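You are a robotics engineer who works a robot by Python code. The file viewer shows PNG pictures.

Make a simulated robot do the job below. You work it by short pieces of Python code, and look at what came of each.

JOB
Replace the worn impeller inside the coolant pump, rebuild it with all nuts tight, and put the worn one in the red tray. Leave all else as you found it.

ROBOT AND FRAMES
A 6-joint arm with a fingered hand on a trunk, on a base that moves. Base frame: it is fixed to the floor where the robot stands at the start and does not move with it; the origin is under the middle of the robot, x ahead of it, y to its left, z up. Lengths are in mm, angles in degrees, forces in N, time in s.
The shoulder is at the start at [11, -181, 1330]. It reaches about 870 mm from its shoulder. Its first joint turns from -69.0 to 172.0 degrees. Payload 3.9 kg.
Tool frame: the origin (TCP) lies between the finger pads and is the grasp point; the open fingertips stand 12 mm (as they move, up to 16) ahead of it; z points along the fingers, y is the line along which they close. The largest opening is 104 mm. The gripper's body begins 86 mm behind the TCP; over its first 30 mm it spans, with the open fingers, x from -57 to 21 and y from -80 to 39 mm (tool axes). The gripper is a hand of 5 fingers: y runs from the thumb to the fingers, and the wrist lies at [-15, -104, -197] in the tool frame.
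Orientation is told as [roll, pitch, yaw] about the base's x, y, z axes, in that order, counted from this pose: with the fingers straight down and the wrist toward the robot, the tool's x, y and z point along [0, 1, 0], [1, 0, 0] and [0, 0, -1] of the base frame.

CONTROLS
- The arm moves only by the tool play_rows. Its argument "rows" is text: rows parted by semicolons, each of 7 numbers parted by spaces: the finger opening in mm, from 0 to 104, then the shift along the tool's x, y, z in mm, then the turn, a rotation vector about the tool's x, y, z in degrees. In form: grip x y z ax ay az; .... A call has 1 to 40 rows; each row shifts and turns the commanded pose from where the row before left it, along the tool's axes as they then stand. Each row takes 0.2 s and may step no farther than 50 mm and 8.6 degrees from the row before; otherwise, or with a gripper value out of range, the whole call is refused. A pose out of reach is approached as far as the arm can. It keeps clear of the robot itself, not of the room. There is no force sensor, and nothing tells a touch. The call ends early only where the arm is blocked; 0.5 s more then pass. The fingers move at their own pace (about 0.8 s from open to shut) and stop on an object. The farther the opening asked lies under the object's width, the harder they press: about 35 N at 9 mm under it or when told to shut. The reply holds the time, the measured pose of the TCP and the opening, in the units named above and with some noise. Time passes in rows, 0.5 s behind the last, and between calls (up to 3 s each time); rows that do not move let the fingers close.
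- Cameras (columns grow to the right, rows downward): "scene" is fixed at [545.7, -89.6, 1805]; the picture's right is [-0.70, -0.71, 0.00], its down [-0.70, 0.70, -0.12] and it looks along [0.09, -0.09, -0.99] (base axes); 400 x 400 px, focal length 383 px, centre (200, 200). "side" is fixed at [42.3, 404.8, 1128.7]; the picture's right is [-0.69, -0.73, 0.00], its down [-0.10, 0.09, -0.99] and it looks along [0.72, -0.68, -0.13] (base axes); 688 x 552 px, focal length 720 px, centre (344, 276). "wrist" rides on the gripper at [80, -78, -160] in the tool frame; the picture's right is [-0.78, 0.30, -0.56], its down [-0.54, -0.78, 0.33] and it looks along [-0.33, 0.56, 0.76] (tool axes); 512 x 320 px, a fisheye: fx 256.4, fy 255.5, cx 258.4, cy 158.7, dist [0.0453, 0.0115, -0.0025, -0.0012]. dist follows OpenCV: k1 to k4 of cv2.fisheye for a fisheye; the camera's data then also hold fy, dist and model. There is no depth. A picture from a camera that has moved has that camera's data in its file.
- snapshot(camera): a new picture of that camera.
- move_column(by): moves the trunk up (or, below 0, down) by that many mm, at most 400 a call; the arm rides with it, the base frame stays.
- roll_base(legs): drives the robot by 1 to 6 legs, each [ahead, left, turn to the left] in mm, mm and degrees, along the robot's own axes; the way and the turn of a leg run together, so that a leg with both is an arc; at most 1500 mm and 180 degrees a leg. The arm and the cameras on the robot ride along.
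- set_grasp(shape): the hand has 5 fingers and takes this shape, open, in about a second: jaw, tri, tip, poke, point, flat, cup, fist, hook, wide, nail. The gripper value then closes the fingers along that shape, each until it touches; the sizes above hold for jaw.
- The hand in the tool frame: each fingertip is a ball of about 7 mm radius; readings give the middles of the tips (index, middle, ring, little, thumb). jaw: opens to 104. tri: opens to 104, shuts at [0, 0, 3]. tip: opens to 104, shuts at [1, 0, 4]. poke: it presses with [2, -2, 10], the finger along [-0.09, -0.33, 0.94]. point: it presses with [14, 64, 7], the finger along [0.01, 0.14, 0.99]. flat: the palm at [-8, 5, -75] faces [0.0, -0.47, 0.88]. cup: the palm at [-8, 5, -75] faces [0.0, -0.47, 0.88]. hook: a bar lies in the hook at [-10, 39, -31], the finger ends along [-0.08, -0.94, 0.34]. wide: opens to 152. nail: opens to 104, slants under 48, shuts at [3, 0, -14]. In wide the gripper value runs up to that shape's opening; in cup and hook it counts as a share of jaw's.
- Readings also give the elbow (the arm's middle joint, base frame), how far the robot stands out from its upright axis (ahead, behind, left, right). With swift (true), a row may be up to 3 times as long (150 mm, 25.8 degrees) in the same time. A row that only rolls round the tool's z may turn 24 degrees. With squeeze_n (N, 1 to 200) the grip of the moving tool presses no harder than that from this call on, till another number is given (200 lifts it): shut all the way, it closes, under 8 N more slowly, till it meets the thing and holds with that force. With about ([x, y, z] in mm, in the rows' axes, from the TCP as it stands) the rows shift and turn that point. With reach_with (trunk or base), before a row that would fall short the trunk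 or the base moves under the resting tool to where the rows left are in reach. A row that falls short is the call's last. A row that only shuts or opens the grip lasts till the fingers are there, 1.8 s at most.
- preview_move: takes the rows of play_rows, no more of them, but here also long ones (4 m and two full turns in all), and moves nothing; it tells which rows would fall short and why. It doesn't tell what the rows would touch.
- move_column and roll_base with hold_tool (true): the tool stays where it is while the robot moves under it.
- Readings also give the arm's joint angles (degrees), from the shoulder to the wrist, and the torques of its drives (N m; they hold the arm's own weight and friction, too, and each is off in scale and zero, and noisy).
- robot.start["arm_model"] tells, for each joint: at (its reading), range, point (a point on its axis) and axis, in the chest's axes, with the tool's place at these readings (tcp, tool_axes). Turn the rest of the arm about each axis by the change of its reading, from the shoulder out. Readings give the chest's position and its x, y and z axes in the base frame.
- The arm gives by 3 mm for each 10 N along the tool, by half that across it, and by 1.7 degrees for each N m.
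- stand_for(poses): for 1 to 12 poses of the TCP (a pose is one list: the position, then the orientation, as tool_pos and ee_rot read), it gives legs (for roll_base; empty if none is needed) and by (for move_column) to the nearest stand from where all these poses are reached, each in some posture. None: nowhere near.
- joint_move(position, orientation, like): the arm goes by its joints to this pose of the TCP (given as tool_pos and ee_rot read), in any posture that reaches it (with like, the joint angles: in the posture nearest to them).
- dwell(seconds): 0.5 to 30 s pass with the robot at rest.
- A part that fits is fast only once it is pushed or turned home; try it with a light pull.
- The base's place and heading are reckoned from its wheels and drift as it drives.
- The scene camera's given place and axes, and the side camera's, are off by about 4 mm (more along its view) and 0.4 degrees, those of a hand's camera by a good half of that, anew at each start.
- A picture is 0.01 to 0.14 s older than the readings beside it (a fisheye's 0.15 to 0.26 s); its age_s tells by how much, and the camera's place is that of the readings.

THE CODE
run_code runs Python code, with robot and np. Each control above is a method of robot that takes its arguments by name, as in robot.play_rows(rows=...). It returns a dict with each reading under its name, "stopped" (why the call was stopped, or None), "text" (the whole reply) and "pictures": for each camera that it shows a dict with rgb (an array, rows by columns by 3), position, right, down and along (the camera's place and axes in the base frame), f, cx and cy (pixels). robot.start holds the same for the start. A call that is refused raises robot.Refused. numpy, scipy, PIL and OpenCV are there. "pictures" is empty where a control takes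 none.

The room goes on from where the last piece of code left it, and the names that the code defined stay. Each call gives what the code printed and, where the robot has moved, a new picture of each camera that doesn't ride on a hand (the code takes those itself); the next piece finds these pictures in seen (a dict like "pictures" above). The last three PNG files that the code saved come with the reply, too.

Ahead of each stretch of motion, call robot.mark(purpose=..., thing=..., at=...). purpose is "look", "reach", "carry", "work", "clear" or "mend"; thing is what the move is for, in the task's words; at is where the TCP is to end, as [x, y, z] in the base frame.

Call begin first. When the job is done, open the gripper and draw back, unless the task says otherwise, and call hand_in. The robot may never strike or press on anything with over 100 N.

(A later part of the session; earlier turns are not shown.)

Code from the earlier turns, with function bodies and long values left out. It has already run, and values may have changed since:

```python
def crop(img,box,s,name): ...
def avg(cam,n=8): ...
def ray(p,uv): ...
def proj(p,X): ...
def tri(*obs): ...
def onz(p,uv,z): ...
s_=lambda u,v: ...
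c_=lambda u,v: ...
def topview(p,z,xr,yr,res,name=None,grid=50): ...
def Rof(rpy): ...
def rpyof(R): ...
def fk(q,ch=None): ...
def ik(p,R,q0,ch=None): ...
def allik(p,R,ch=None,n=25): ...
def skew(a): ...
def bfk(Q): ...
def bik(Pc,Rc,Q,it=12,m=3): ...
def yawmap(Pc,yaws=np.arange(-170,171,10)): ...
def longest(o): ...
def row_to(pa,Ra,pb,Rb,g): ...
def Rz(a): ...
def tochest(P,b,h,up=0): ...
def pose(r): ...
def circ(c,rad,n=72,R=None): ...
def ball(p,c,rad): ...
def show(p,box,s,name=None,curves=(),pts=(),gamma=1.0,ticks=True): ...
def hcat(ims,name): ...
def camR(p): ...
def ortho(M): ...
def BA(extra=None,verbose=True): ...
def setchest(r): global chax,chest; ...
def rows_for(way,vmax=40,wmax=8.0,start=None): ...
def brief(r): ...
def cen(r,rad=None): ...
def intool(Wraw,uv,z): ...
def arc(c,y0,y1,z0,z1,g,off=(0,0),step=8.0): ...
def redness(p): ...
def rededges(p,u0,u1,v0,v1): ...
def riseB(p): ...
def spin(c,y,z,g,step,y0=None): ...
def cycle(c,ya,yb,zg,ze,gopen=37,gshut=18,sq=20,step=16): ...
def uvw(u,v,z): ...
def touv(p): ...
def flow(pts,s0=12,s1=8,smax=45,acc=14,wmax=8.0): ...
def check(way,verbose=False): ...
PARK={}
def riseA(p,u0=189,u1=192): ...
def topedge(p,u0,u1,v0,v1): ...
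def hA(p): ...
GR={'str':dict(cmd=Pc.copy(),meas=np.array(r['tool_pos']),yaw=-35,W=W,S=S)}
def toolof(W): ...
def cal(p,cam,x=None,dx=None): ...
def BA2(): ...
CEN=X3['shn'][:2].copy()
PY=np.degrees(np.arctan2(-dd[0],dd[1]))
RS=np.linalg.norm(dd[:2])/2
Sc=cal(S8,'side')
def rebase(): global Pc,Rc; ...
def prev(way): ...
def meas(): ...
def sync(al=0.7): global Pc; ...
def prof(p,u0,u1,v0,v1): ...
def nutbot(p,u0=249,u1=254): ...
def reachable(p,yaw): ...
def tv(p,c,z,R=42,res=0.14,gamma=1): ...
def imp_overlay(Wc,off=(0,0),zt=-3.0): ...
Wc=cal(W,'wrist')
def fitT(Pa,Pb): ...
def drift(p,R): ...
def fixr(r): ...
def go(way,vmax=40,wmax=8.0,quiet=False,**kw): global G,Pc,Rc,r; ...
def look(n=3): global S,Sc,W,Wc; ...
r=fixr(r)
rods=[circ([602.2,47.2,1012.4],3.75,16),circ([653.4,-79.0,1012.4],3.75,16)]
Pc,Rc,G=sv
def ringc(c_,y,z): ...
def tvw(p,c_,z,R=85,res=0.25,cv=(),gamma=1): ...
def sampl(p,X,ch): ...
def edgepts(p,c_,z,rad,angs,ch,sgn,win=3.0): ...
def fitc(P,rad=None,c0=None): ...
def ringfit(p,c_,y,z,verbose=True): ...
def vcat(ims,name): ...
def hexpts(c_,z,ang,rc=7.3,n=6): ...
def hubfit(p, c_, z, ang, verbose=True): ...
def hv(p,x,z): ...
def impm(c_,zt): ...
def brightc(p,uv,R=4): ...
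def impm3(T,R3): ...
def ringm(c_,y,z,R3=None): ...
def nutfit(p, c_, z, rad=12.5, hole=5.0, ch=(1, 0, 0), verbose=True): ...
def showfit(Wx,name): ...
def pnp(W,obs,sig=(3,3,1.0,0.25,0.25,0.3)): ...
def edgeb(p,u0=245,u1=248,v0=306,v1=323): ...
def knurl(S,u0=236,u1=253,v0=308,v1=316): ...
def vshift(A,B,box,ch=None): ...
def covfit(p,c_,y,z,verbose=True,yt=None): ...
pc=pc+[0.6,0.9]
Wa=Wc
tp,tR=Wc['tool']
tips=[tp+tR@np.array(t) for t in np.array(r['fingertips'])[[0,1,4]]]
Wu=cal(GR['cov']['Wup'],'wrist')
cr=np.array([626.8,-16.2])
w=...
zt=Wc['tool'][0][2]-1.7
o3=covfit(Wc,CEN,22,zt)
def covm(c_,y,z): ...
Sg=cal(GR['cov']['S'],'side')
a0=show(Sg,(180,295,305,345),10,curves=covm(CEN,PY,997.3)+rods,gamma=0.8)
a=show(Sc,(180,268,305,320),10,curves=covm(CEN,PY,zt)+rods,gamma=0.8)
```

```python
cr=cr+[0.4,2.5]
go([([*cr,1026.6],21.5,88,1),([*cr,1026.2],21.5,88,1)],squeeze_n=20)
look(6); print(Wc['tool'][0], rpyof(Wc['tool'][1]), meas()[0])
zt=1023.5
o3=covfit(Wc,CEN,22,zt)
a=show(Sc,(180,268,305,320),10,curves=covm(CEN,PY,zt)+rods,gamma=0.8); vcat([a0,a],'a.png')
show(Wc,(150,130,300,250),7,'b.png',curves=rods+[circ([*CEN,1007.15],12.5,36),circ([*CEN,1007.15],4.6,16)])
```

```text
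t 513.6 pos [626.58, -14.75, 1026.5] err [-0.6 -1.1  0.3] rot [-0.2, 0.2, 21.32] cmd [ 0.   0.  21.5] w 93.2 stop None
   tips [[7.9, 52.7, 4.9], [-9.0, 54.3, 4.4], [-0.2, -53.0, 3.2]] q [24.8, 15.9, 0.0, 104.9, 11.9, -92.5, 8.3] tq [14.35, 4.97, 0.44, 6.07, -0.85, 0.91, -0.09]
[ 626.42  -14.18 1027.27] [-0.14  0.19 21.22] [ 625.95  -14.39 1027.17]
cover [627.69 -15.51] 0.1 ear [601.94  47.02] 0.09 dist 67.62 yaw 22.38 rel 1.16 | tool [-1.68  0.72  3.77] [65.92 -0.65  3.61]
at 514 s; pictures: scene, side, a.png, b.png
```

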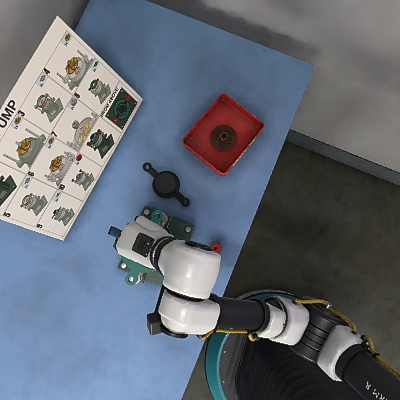

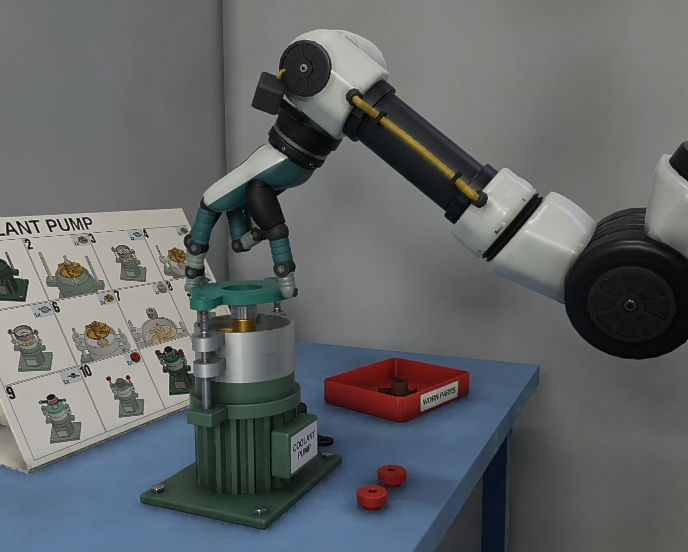

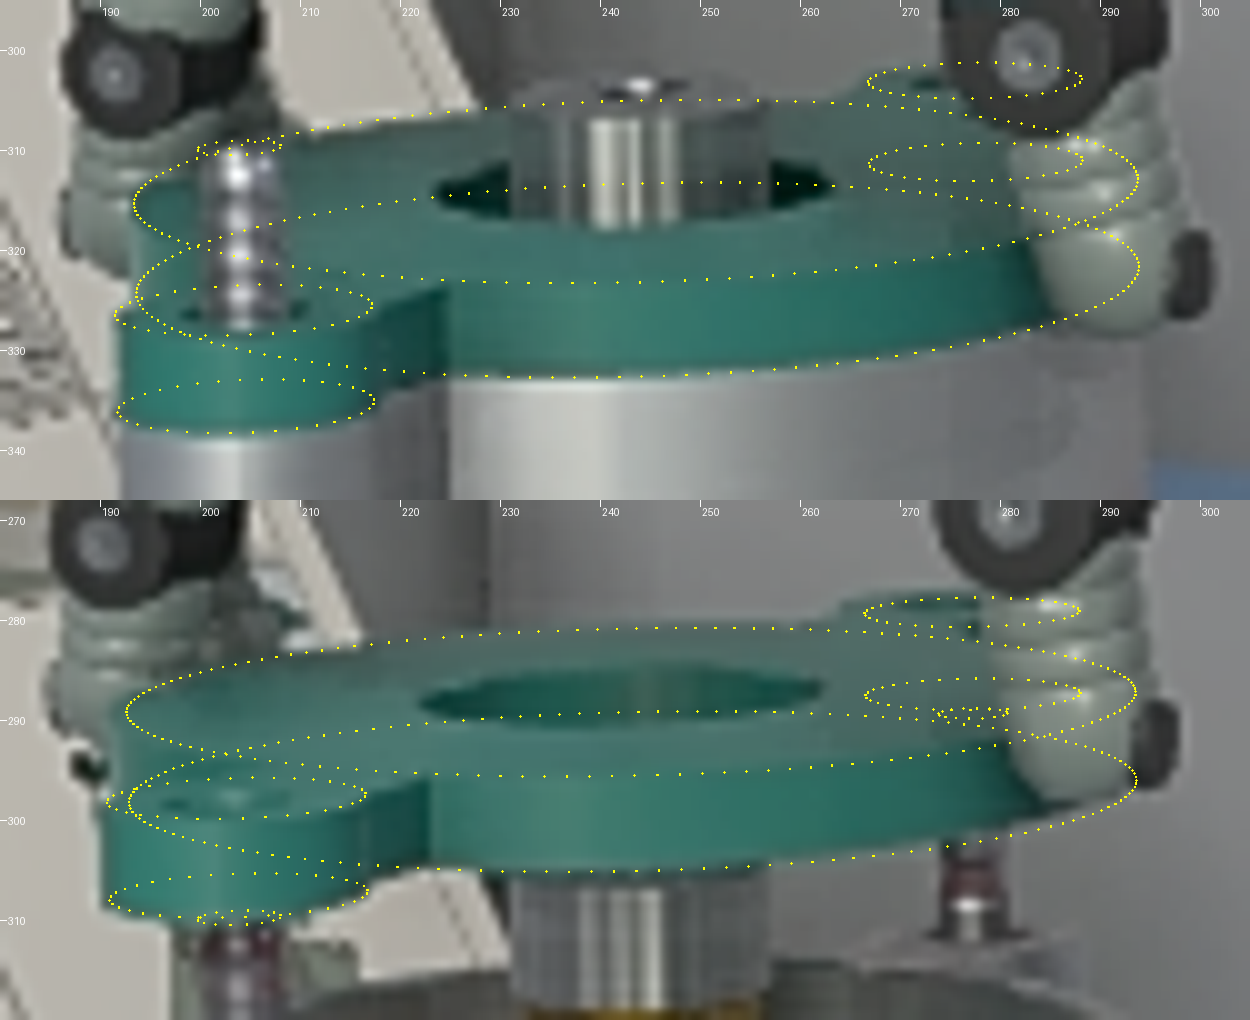

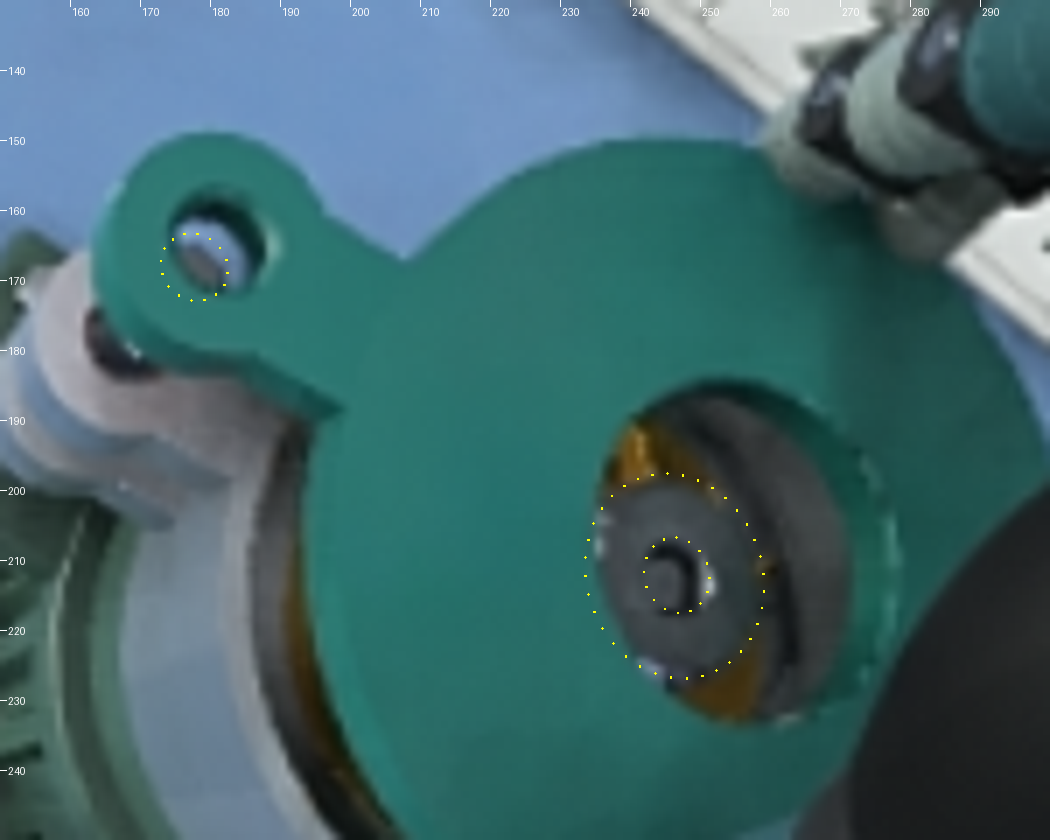

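```python
cr=cr+[-0.6,-1.0]
go([([*cr,1025.8],21.2,88,1),([*cr,1017],21.2,88,3),([*cr,1017],21.2,88,1)],squeeze_n=20)
look(5); print(Wc['tool'][0], rpyof(Wc['tool'][1]), meas()[0])
zt=1014.3
o3=covfit(Wc,CEN,22,zt)
a=show(Sc,(180,278,305,330),8,curves=covm(CEN,PY,zt)+rods,gamma=0.8)
b=show(Wc,(150,130,300,250),4); hcat([a,b],'a.png')
```

```text
t 514.7 pos [624.27, -15.94, 1017.7] err [-2.3 -1.2  0.7] rot [0.1, 0.2, 20.72] cmd [ 0.   0.  21.2] w 93.2 stop None
   tips [[7.9, 52.7, 4.9], [-9.0, 54.3, 4.4], [-0.2, -53.0, 3.2]] q [23.9, 15.8, 0.0, 104.4, 11.5, -91.2, 8.7] tq [14.15, 4.35, 0.22, 6.55, -1.0, 0.94, -0.06]
[ 625.81  -15.52 1018.23] [ 0.03  0.19 20.71] [ 625.35  -15.88 1018.2 ]
cover [627.26 -16.89] 0.11 ear [602.07  45.92] 0.07 dist 67.67 yaw 21.86 rel 1.15 | tool [-1.79  0.88  3.93] [65.86 -0.48  3.97]
at 515 s; pictures: scene, side, a.png
```

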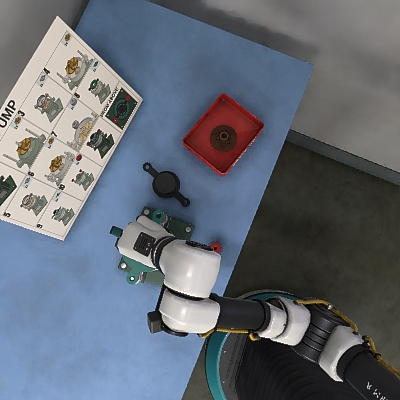

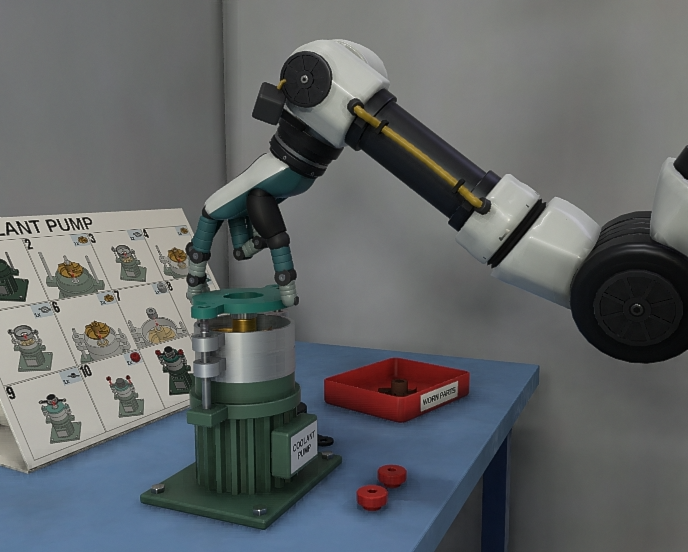

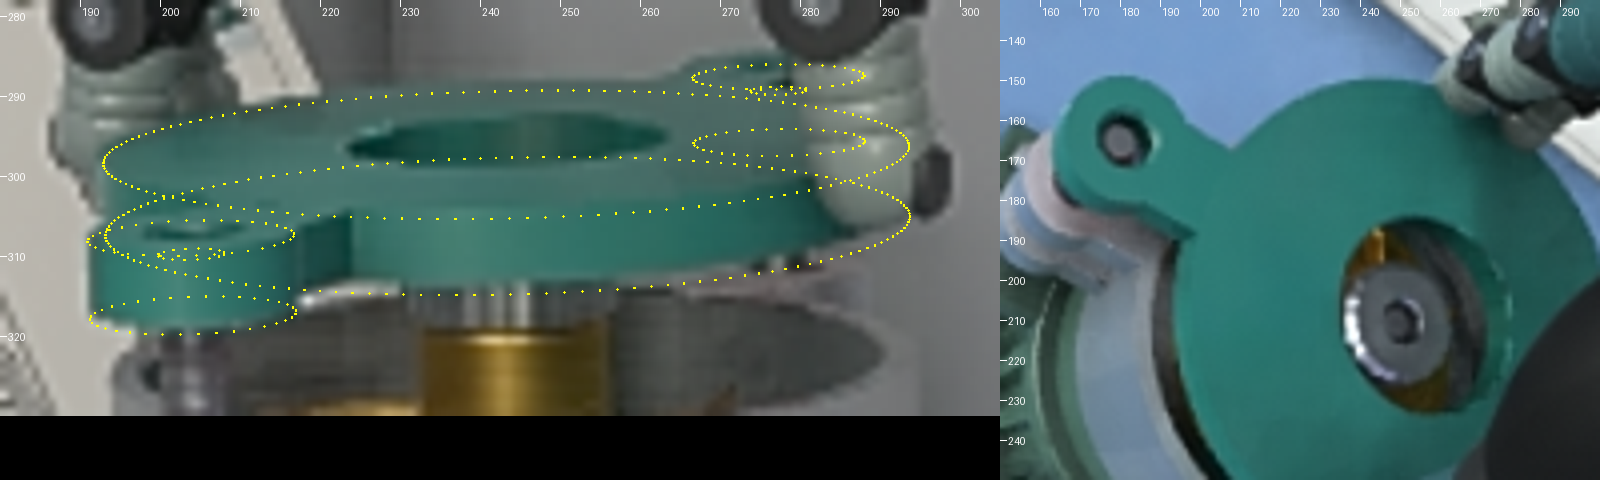

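```python
go([([*cr,1003],21.3,88,2),([*cr,996.2],21.3,88,2),([*cr,996.2],21.3,88,1)],squeeze_n=20)
look(5); print(Wc['tool'][0], rpyof(Wc['tool'][1]), meas()[0])
a=show(Sc,(180,295,305,345),10,curves=covm(CEN,PY,997.3)+rods,gamma=0.8); vcat([a0,a],'a.png')
```

```text
t 515.8 pos [624.08, -15.24, 1000.1] err [-2.5 -0.5  3.9] rot [-0.1, -0.1, 20.52] cmd [ 0.   0.  21.3] w 93.2 stop None
   tips [[7.9, 52.7, 4.9], [-9.0, 54.3, 4.4], [-0.2, -53.0, 3.2]] q [22.1, 15.3, 0.0, 103.2, 10.8, -88.0, 8.5] tq [11.35, 3.96, -0.03, 5.27, -0.49, 0.25, -0.04]
[ 624.55  -15.74 1000.53] [-0.09 -0.11 20.58] [ 624.55  -15.74 1000.53]
at 516 s; pictures: scene, side, a.png
```

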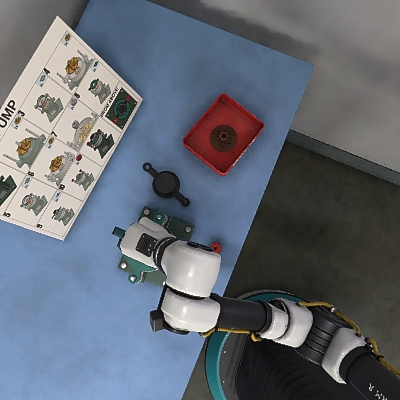

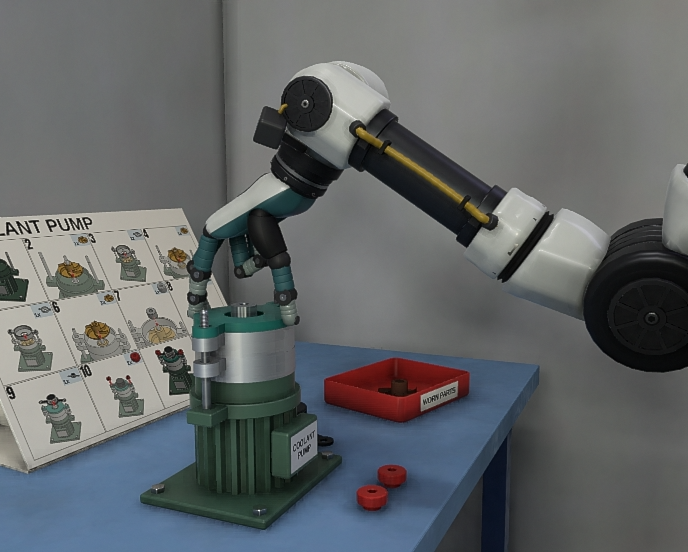

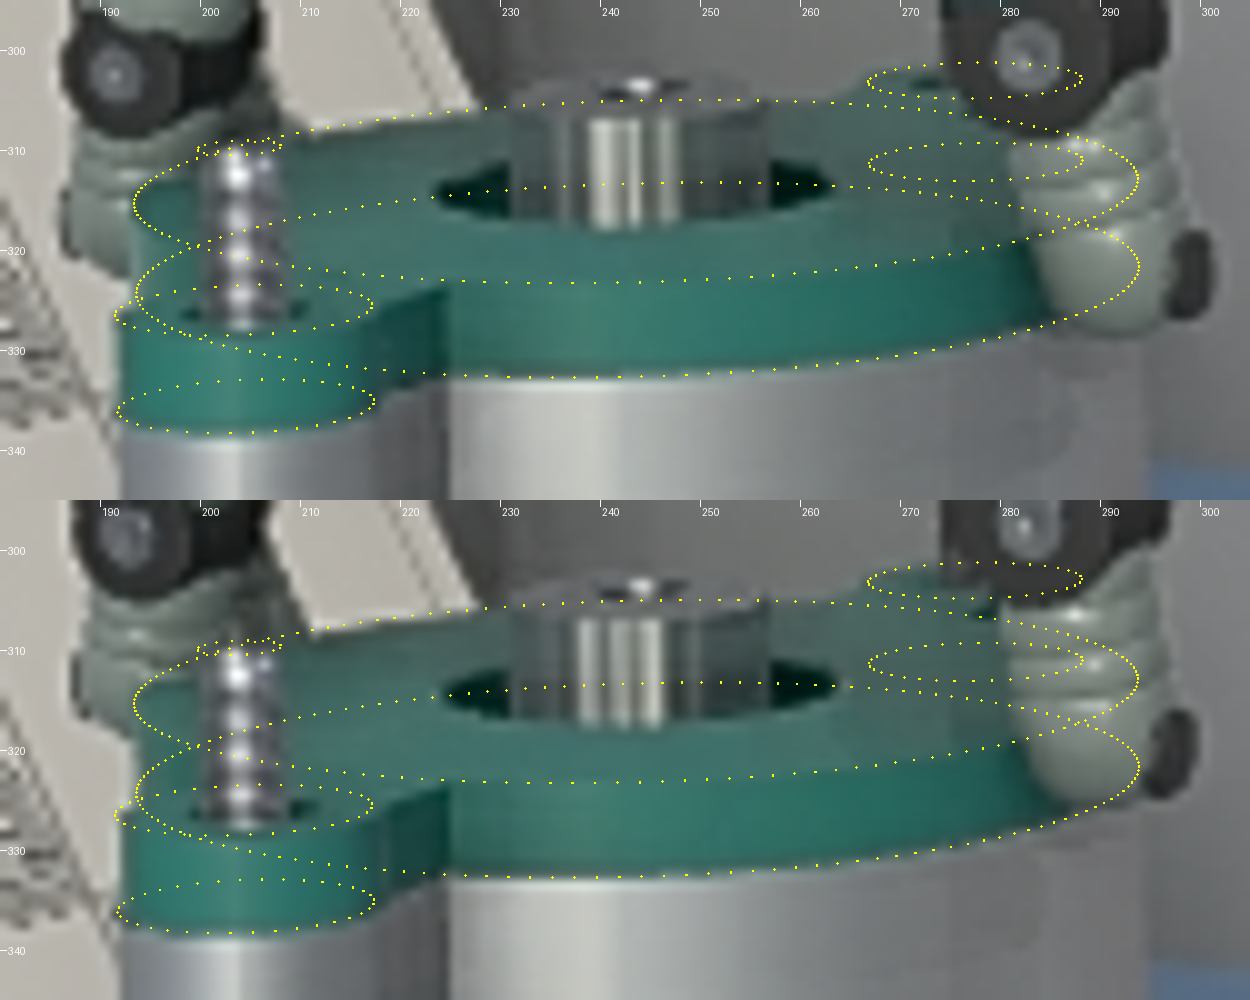

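```python
robot.mark(purpose='clear',thing='pump cover',at=[626.5,-15,1028])
go([(Pc.copy(),21.3,104,1),([*cr,1008],21.3,104,1),([*cr,1027],22,102,1)])
robot.mark(purpose='reach',thing='strainer',at=[725.5,-147.5,843.4])
ps=np.array([725.5,-147.3])
w2=flow([([640,-33,1040],24,94),([676,-85,1040],29,80),([714,-134,995],34,69),([724,-146,925],35,66),([*ps,888],35,66),([*ps,868],35,66)],s0=16,s1=7)+[([*ps,868],35,66,1)]*2
assert check(w2) and prev(w2)
go(w2)
look(6); print(Wc['tool'][0], rpyof(Wc['tool'][1]), meas()[0])
Wg=cal(GR['str']['W'],'wrist'); Wp=cal(PARK['str']['W'],'wrist'); Wu=cal(GR['str']['Wup'],'wrist')
print([ (x['tool'][0].round(1),rpyof(x['tool'][1]).round(1)) for x in (Wg,Wu,Wp)])
hcat([show(x,(170,100,350,320),3,gamma=0.6) for x in (Wg,Wp,Wc)],'a.png')
show(cal(GR['str']['S'],'side'),(180,260,305,345),9,'b.png',gamma=0.6)
```

```text
t 519.0 pos [625.17, -16.64, 1029.2] err [-1.4 -1.9  2.2] rot [0.0, 0.2, 21.72] cmd [ 0.  0. 22.] w 97.0 stop None
   tips [[9.0, 57.9, 3.0], [-8.5, 57.8, 3.0], [0.2, -57.7, 1.8]] q [24.8, 16.4, 0.0, 105.1, 12.8, -92.7, 8.2] tq [13.12, 4.66, 0.12, 5.59, -0.7, 0.63, -0.02]
check rows 11 err 0.0 sv 54 qmin [ 26.  21.  53.  19. -92. -31.] qmax [ 34.  37. 104.  44. -58.   8.] elbow zmin [ 297. -160. 1065.]
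preview: every row is in reach
t 521.2 pos [722.53, -149.91, 870.5] err [-3.  -2.6  2.5] rot [-0.2, 0.1, 34.62] cmd [ 0.  0. 35.] w 66.6 stop None
   tips [[8.0, 39.9, 3.5], [-9.4, 40.1, 3.5], [-0.4, -40.5, 2.1]] q [30.8, 31.3, 0.0, 58.1, 42.6, -58.9, -28.0] tq [13.82, 8.95, 0.2, 6.63, -0.68, 0.62, 0.03]
[ 721.99 -149.96  871.15] [-0.23  0.09 34.61] [ 721.99 -149.96  871.15]
[(array([ 626.5,  -16.6, 1020.2]), array([  0.1,   0.1, -35.4])), (array([ 625.6,  -16.6, 1064.1]), array([  0.2,   0.1, -35.4])), (array([ 725.1, -147.7,  843.4]), array([ 0.1, -0. , 34.5]))]
at 521 s; pictures: scene, side, a.png, b.png
```

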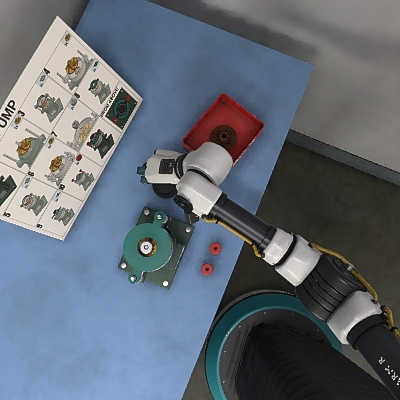

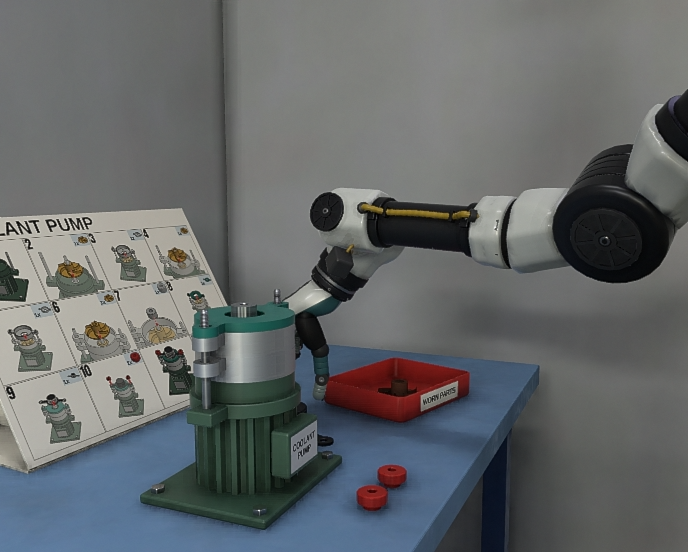

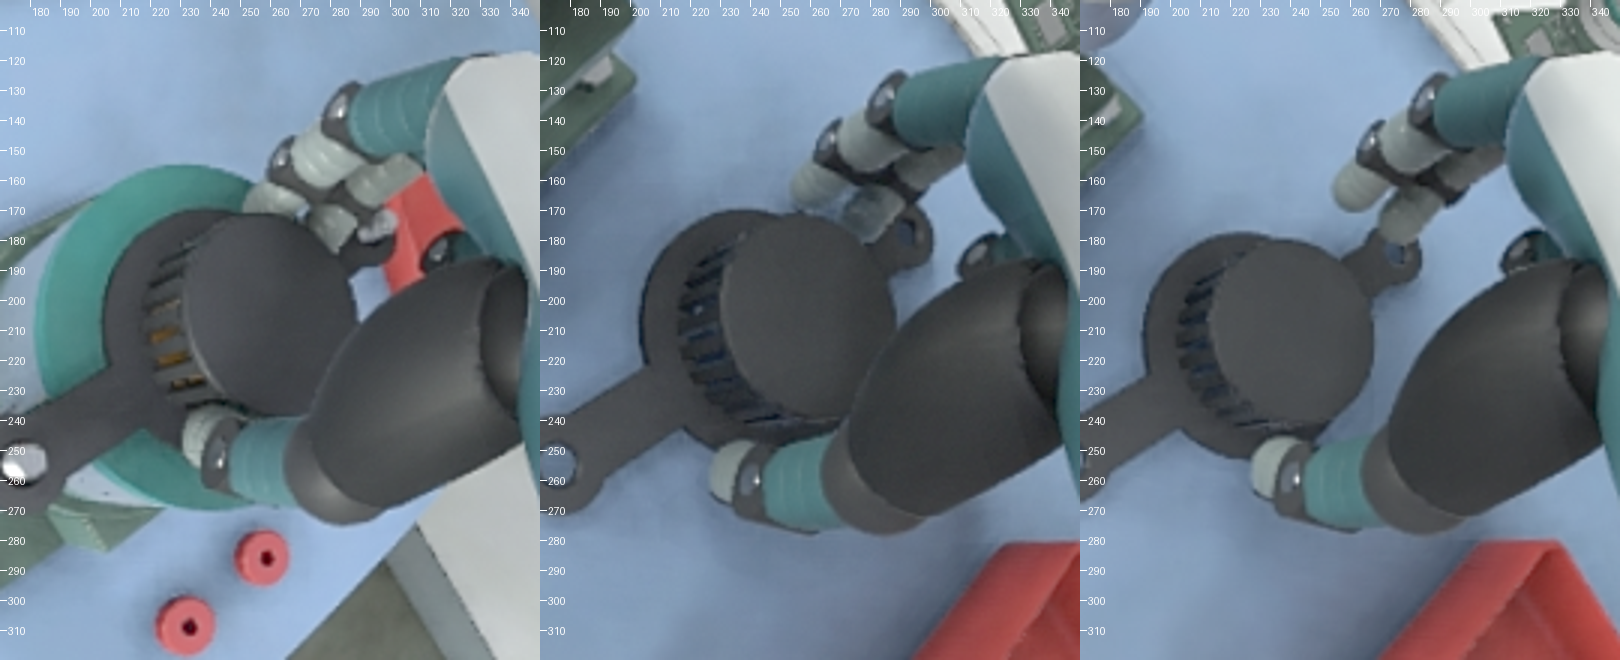

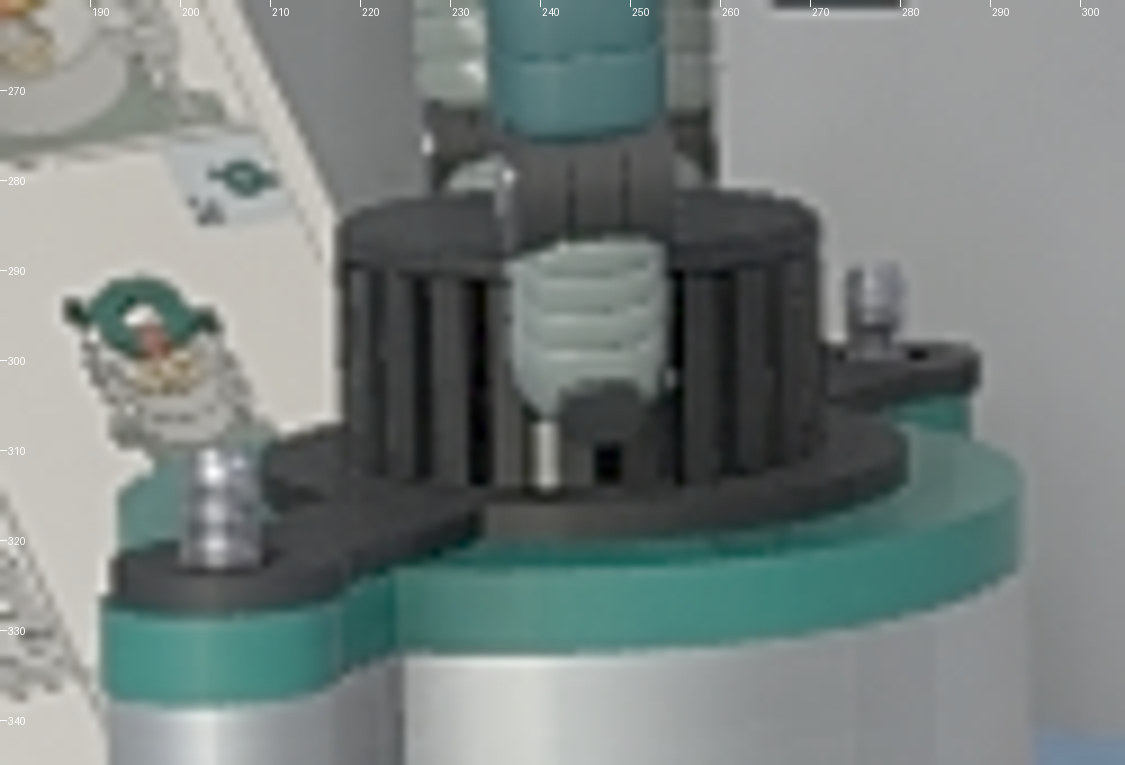

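```python
def strfit(p,c_,y,z,verbose=True):
    # y: yaw such that the eyes lie along Rz(y)@[0,1]; z: top of the plate; outer rims of the two eyes (far side from the camera shows the top edge)
    es=[];Ps=[]
    for s_ in (1,-1):
        ec=np.array(c_,float)+Rz(y)[:2,:2]@[0,s_*RS]
        for it in range(4):
            P=edgepts(p,ec,z-1.5,11.3,y+s_*90+np.arange(-120,121,10),(0,0,1),1,win=4 if it<2 else 2)
            P=P[P[:,2]>0.5*np.median(P[:,2])]; f,e=fitc(P,11.3,ec); ec=f[:2]
        es.append(ec); Ps.append(P)
    cc=(es[0]+es[1])/2; d=es[0]-es[1]; yy=(np.degrees(np.arctan2(d[1],d[0]))-90+180)%360-180
    tp,tR=p['tool']; ct=tR.T@(np.r_[cc,z]-tp)
    if verbose: print('strainer',cc.round(2),'eyes',np.round(es,1).tolist(),'dist',np.linalg.norm(d).round(2),'yaw',round(yy,2),'rel',round(yy-rpyof(tR)[2],2),'tool',ct.round(2))
    return cc,es,yy,Ps
o2=strfit(Wp,(725,-147.7),92,824.8); o3=strfit(Wc,(723,-149),92,824.8)
hcat([tvw(Wp,(725,-147.7),824.8-1.5,cv=o2[3],R=90),tvw(Wc,(725,-147.7),824.8-1.5,cv=o3[3],R=90)],'a.png')
cg=[circ([*o3[0],849.3],26.5,60)]
tvw(Wc,o3[0],849.3,R=40,res=0.14,cv=cg).save('b.png')
```

```text
strainer [ 725.18 -146.91] eyes [[656.1, -148.6], [794.2, -145.2]] dist 138.13 yaw 91.41 rel 56.94 tool [ 0.61  0.55 18.56]
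strainer [ 722.12 -148.45] eyes [[653.4, -150.1], [790.9, -146.8]] dist 137.51 yaw 91.35 rel 56.74 tool [ 1.35  1.04 46.34]
at 521 s; pictures: a.png, b.png
```

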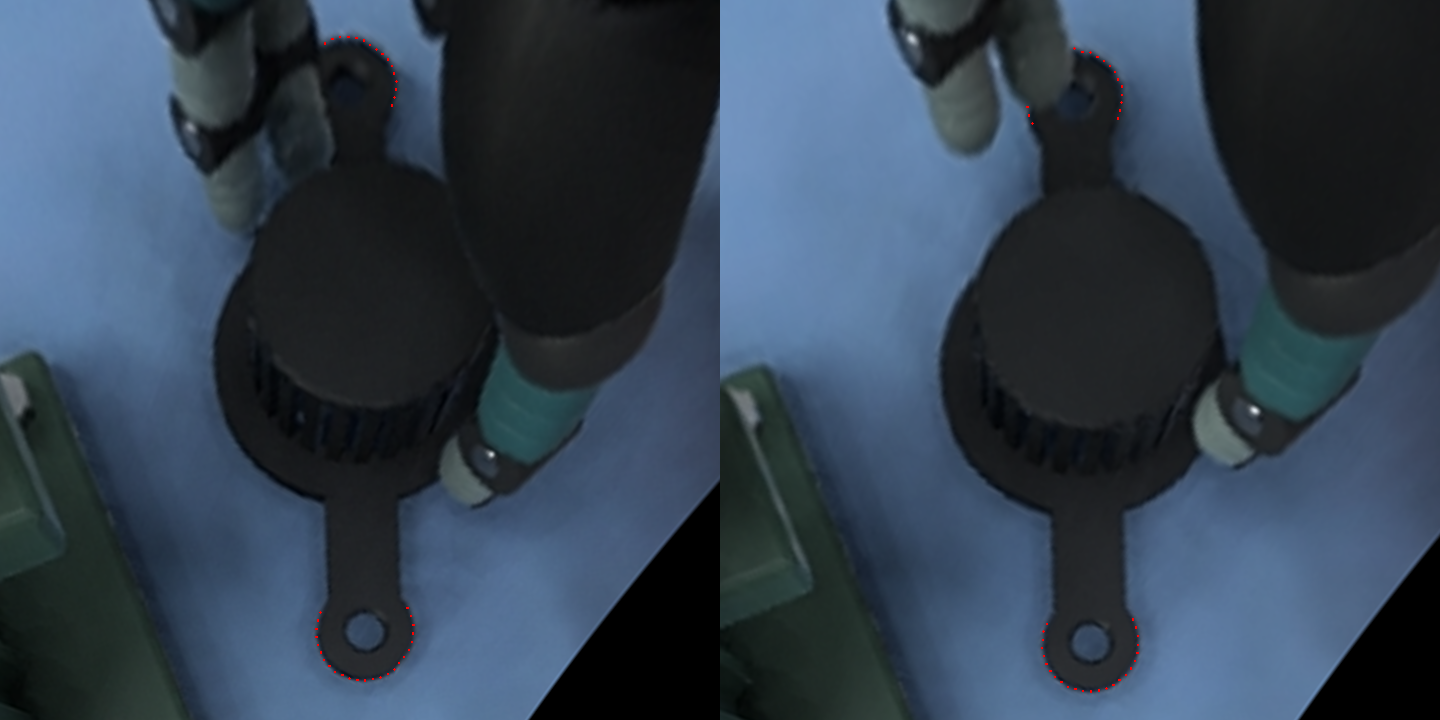

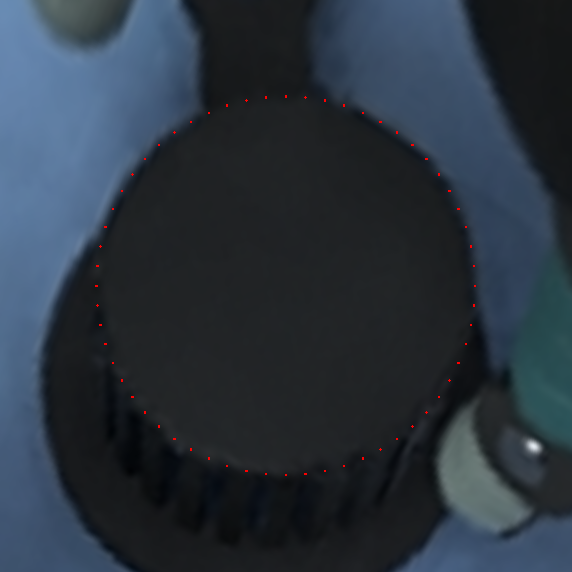

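```python
ps=ps+[0,1.1]
w=[([*ps,856],35,66,1),([*ps,845],35,66,1),([*ps,840.8],35,66,1),([*ps,840.8],35,66,1),([*ps,840.8],35,42,1),([*ps,840.8],35,42,1)]
assert check(w) and prev(w)
go(w,squeeze_n=18)
look(4); print(Wc['tool'][0]); o3=strfit(Wc,(723,-149),92,824.8); Wa=Wc; dz=Wc['tool'][0][2]-824.8
robot.mark(purpose='carry',thing='strainer onto the pump',at=[627,-16.5,1020])
go([([*ps,848],35,42,1),([*ps,864],35,42,1)],squeeze_n=18)
look(4); print(Wc['tool'][0]); o3=strfit(Wc,(723,-149),92,Wc['tool'][0][2]-dz)
hcat([show(x,(155,130,320,290),3.3,gamma=0.6) for x in (Wu,Wa,Wc)],'a.png')
```

```text
check rows 6 err 0.0 sv 44 qmin [ 34.  29.  46.  44. -56. -36.] qmax [ 36.  30.  50.  44. -53. -33.] elbow zmin [ 340. -192. 1110.]
preview: every row is in reach
t 523.7 pos [723.43, -149.12, 844.2] err [-2.1 -2.9  3.4] rot [-0.2, 0.1, 34.62] cmd [ 0.  0. 35.] w 44.3 stop None
   tips [[9.5, 31.3, 3.7], [-8.8, 30.7, 4.2], [-0.2, -29.5, 3.2]] q [33.0, 29.7, 0.0, 50.6, 43.0, -54.8, -32.4] tq [14.41, 9.72, 0.04, 6.82, -0.44, 0.41, 0.1]
[ 723.25 -149.27  843.72]
strainer [ 722.61 -147.88] eyes [[653.8, -148.2], [791.5, -147.5]] dist 137.7 yaw 90.3 rel 55.67 tool [ 1.58  0.3  18.92]
t 524.6 pos [721.53, -150.31, 865.8] err [-4.  -4.1  1.8] rot [-0.3, 0.2, 34.42] cmd [ 0.  0. 35.] w 44.8 stop None
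   tips [[9.5, 31.3, 3.7], [-8.8, 30.7, 4.2], [-0.4, -31.0, 3.1]] q [31.2, 30.9, 0.0, 56.8, 42.4, -58.2, -28.6] tq [14.79, 9.17, 0.59, 6.1, -0.42, 0.63, -0.06]
[ 722.58 -150.11  865.9 ]
strainer [ 721.87 -148.87] eyes [[653.1, -149.8], [790.7, -148.0]] dist 137.58 yaw 90.76 rel 56.25 tool [ 1.5   0.17 18.91]
at 525 s; pictures: scene, side, a.png
```

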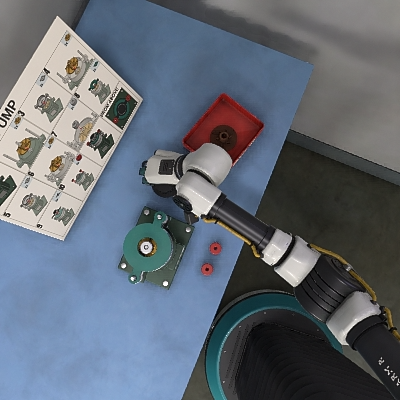

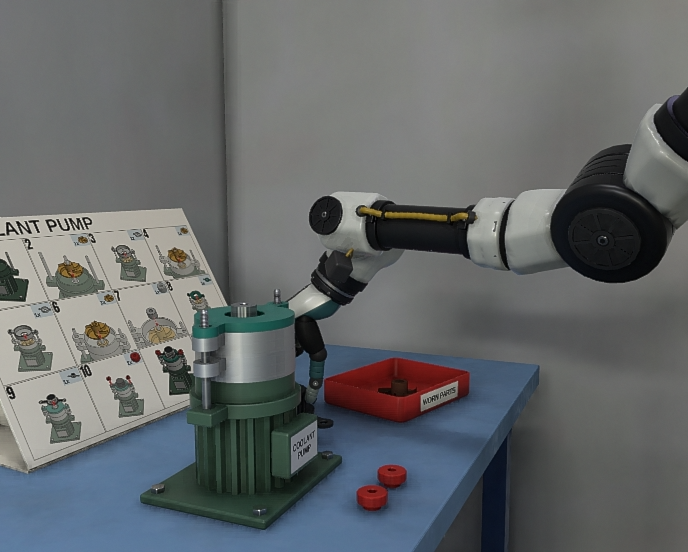

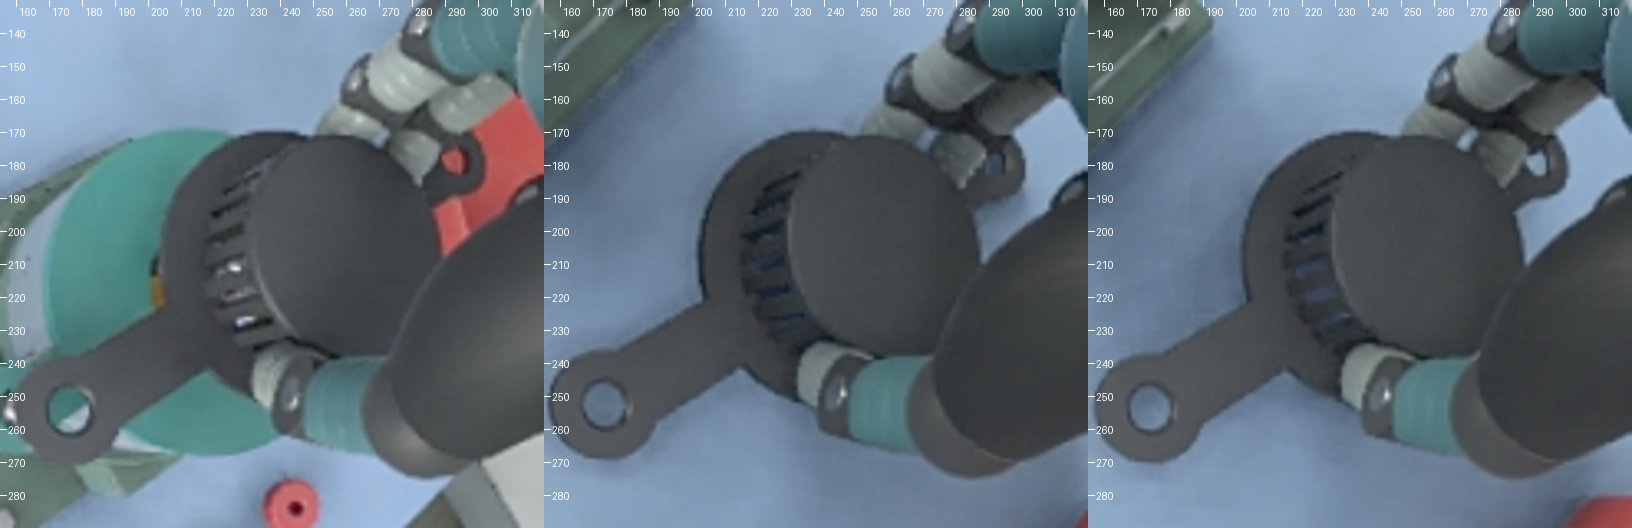

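```python
cr=np.array([627.1,-17.6])
w=flow([([724,-145,920],35,42),([719,-139,1005],33,42),([698,-112,1052],20,42),([655,-55,1058],-14,42),([630,-21,1053],-32,42),([*cr,1047],-33.8,42),([*cr,1039],-33.8,42)],s0=12,s1=5,smax=38,acc=12)+[([*cr,1039],-33.8,42,1)]*2
assert check(w) and prev(w)
go(w,squeeze_n=18)
look(6); print(Wc['tool'][0], rpyof(Wc['tool'][1]), meas()[0])
zt=Wc['tool'][0][2]-18.9
def strm(c_,y,z):
    R_=Rz(y); c3=np.r_[c_,z]
    cv=[circ(c3,36,90),circ(c3-[0,0,4],36,90),circ(c3+[0,0,24.5],26.5,60)]
    for s_ in (1,-1):
        e=c3+R_@[0,s_*RS,0]; cv+=[circ(e,11.3,36),circ(e-[0,0,4],11.3,36),circ(e,5,16)]
    return cv
Sg=cal(GR['str']['S'],'side')
a0=show(Sg,(180,278,305,335),10,curves=strm(CEN,PY,1001.3),gamma=0.6)
a=show(Sc,(180,258,305,320),10,curves=strm(CEN,PY,zt)+rods,gamma=0.6); vcat([a0,a],'a.png')
show(Wc,(145,155,315,285),8,'b.png',curves=rods+strm(CEN,PY,zt)[3:],gamma=0.7)
```

```text
check rows 17 err 0.0 sv 60 qmin [  30.    1.   57.  -32. -102.  -29.] qmax [ 34.  37.  97.  43. -60.  48.] elbow zmin [ 283.  -39. 1068.]
preview: every row is in reach
t 528.1 pos [625.56, -18.44, 1039.5] err [-1.5 -0.8  0.5] rot [0.3, 0.2, -34.28] cmd [  0.    0.  -33.8] w 45.0 stop None
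   tips [[9.5, 31.3, 3.7], [-7.8, 29.5, 3.6], [0.0, -30.4, 2.5]] q [32.8, 0.3, 0.0, 91.3, -32.2, -101.7, 48.1] tq [15.27, 0.88, 0.49, 5.82, -1.17, 0.37, 0.06]
[ 624.95  -18.77 1039.6 ] [  0.32   0.11 -34.3 ] [ 624.95  -18.77 1039.6 ]
at 528 s; pictures: scene, side, a.png, b.png
```

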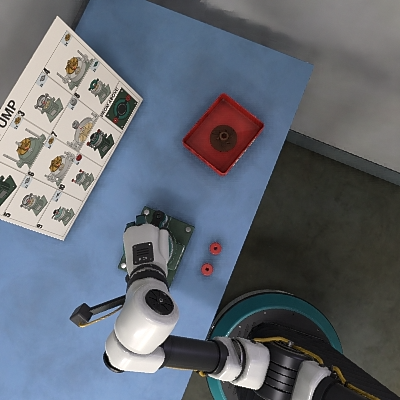

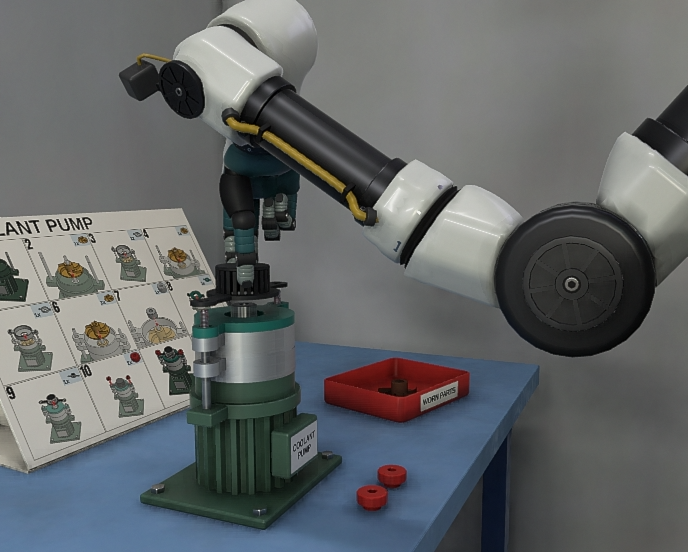

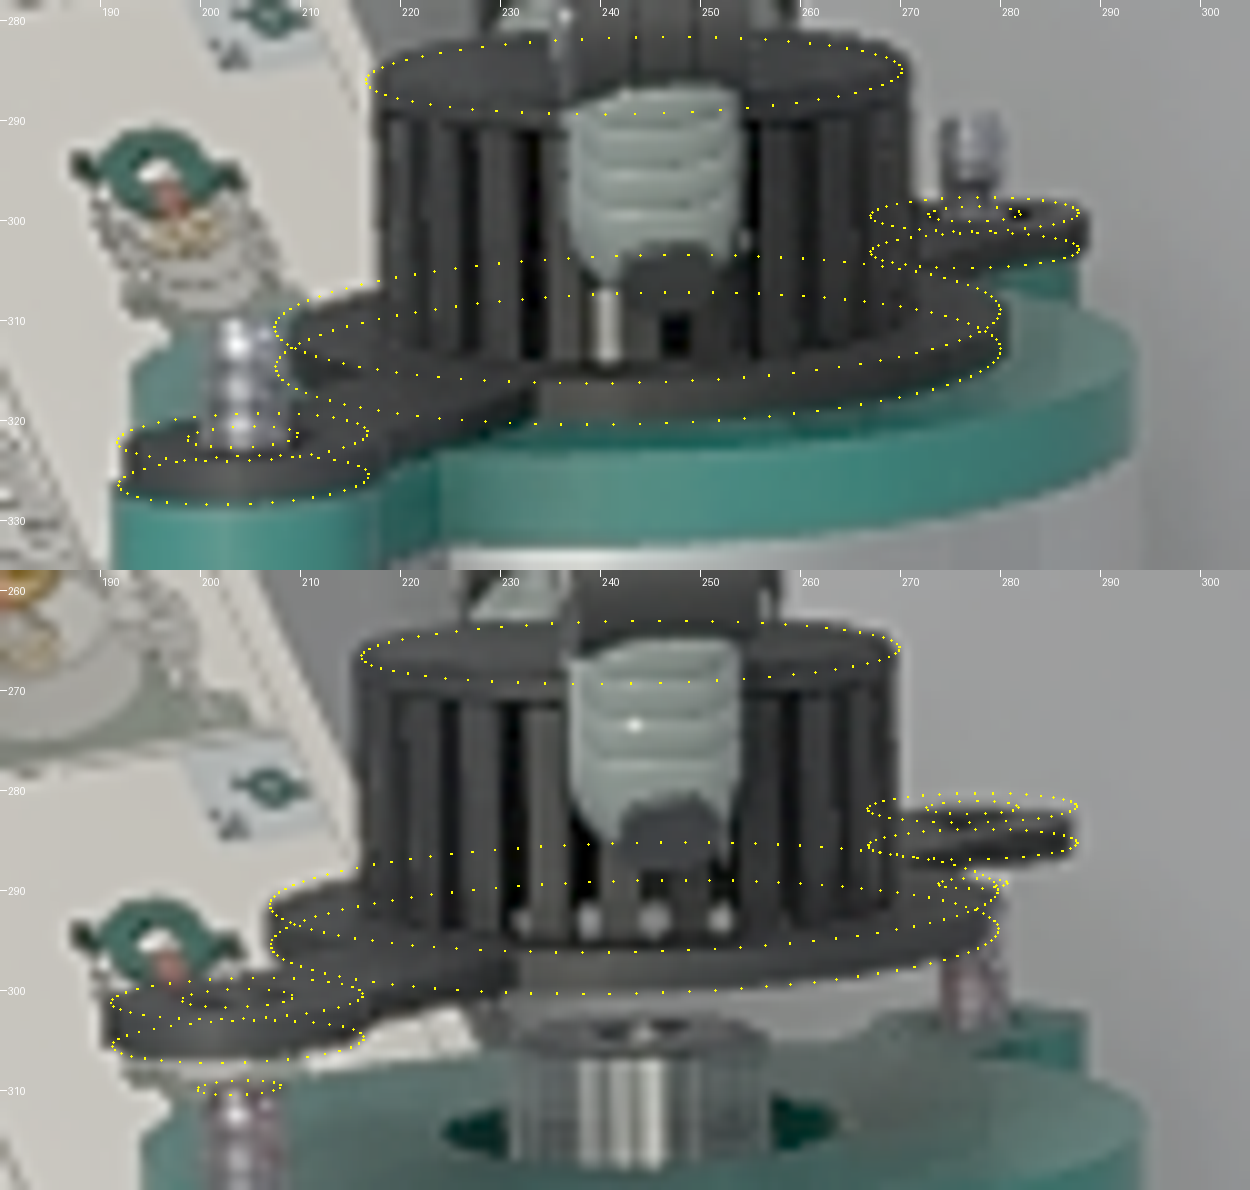

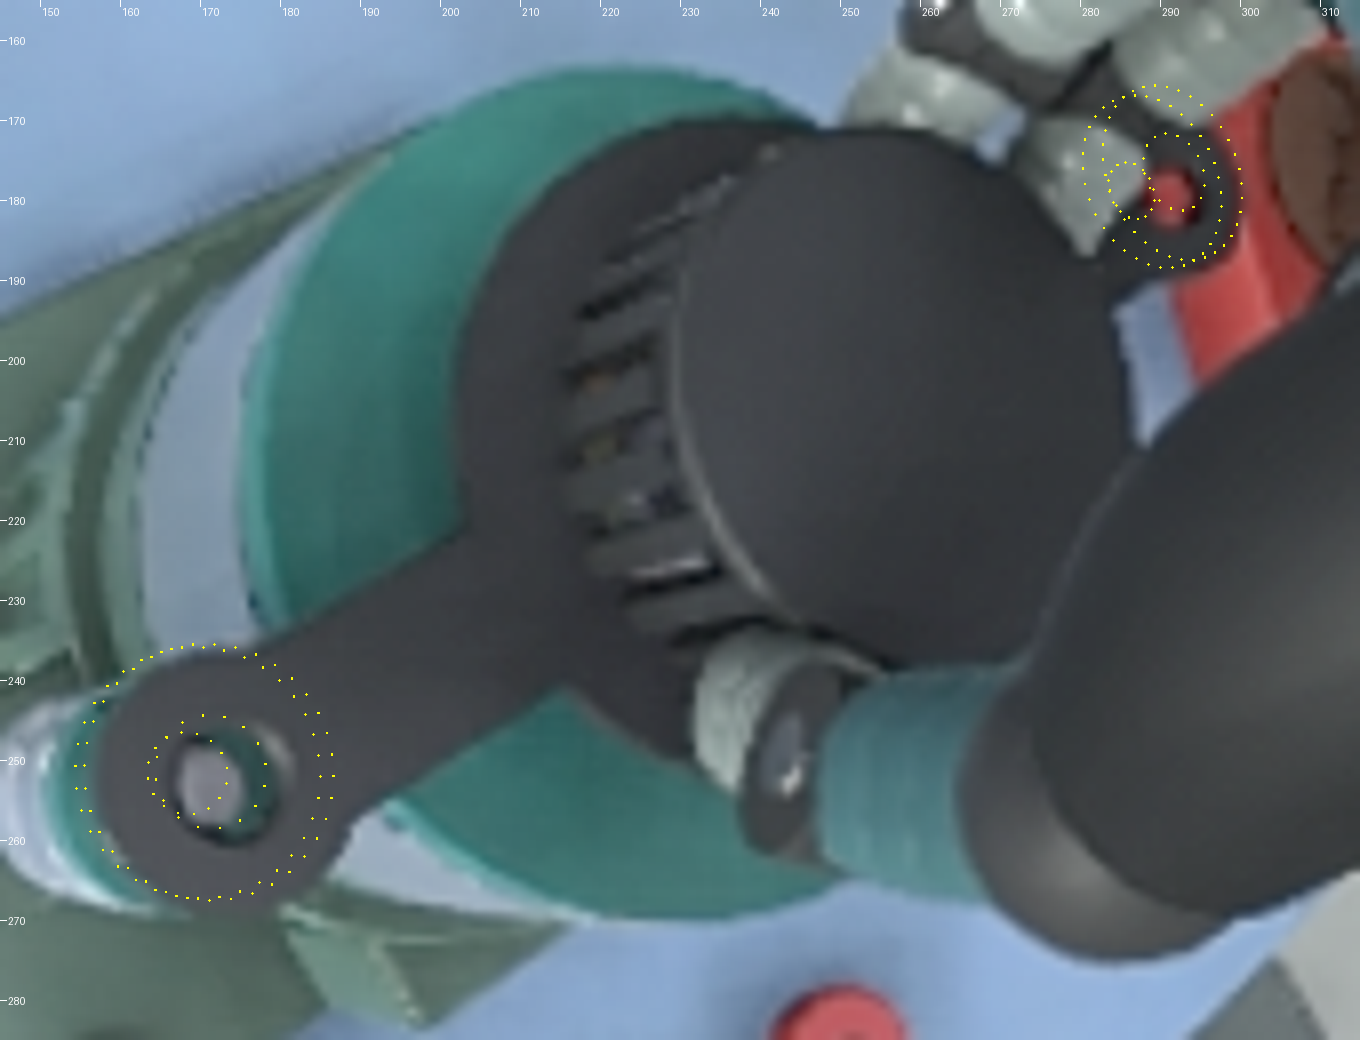

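```python
cr=cr+[-0.3,-0.2]
go([([*cr,1036],-33.7,42,1),([*cr,1028],-33.7,42,3),([*cr,1028],-33.7,42,1)],squeeze_n=18)
look(5); print(Wc['tool'][0], rpyof(Wc['tool'][1]), meas()[0])
zt=Wc['tool'][0][2]-18.9
a=show(Sc,(180,268,305,330),7,curves=strm(CEN,PY,zt)+rods,gamma=0.6)
b=show(Wc,(145,155,315,285),4,gamma=0.7); hcat([a,b],'a.png')
```

```text
t 529.2 pos [624.46, -19.04, 1030.1] err [-2.3 -1.2  2.1] rot [0.2, 0.1, -34.28] cmd [  0.    0.  -33.7] w 45.0 stop None
   tips [[9.5, 31.3, 3.7], [-7.8, 29.5, 3.6], [0.0, -30.4, 2.5]] q [31.7, 0.4, 0.0, 90.9, -31.8, -100.4, 48.9] tq [14.43, 1.85, 0.53, 6.13, -1.13, 0.48, 0.03]
[ 625.02  -19.15 1029.63] [  0.19   0.13 -34.26] [ 625.02  -19.15 1029.63]
at 529 s; pictures: scene, side, a.png
```

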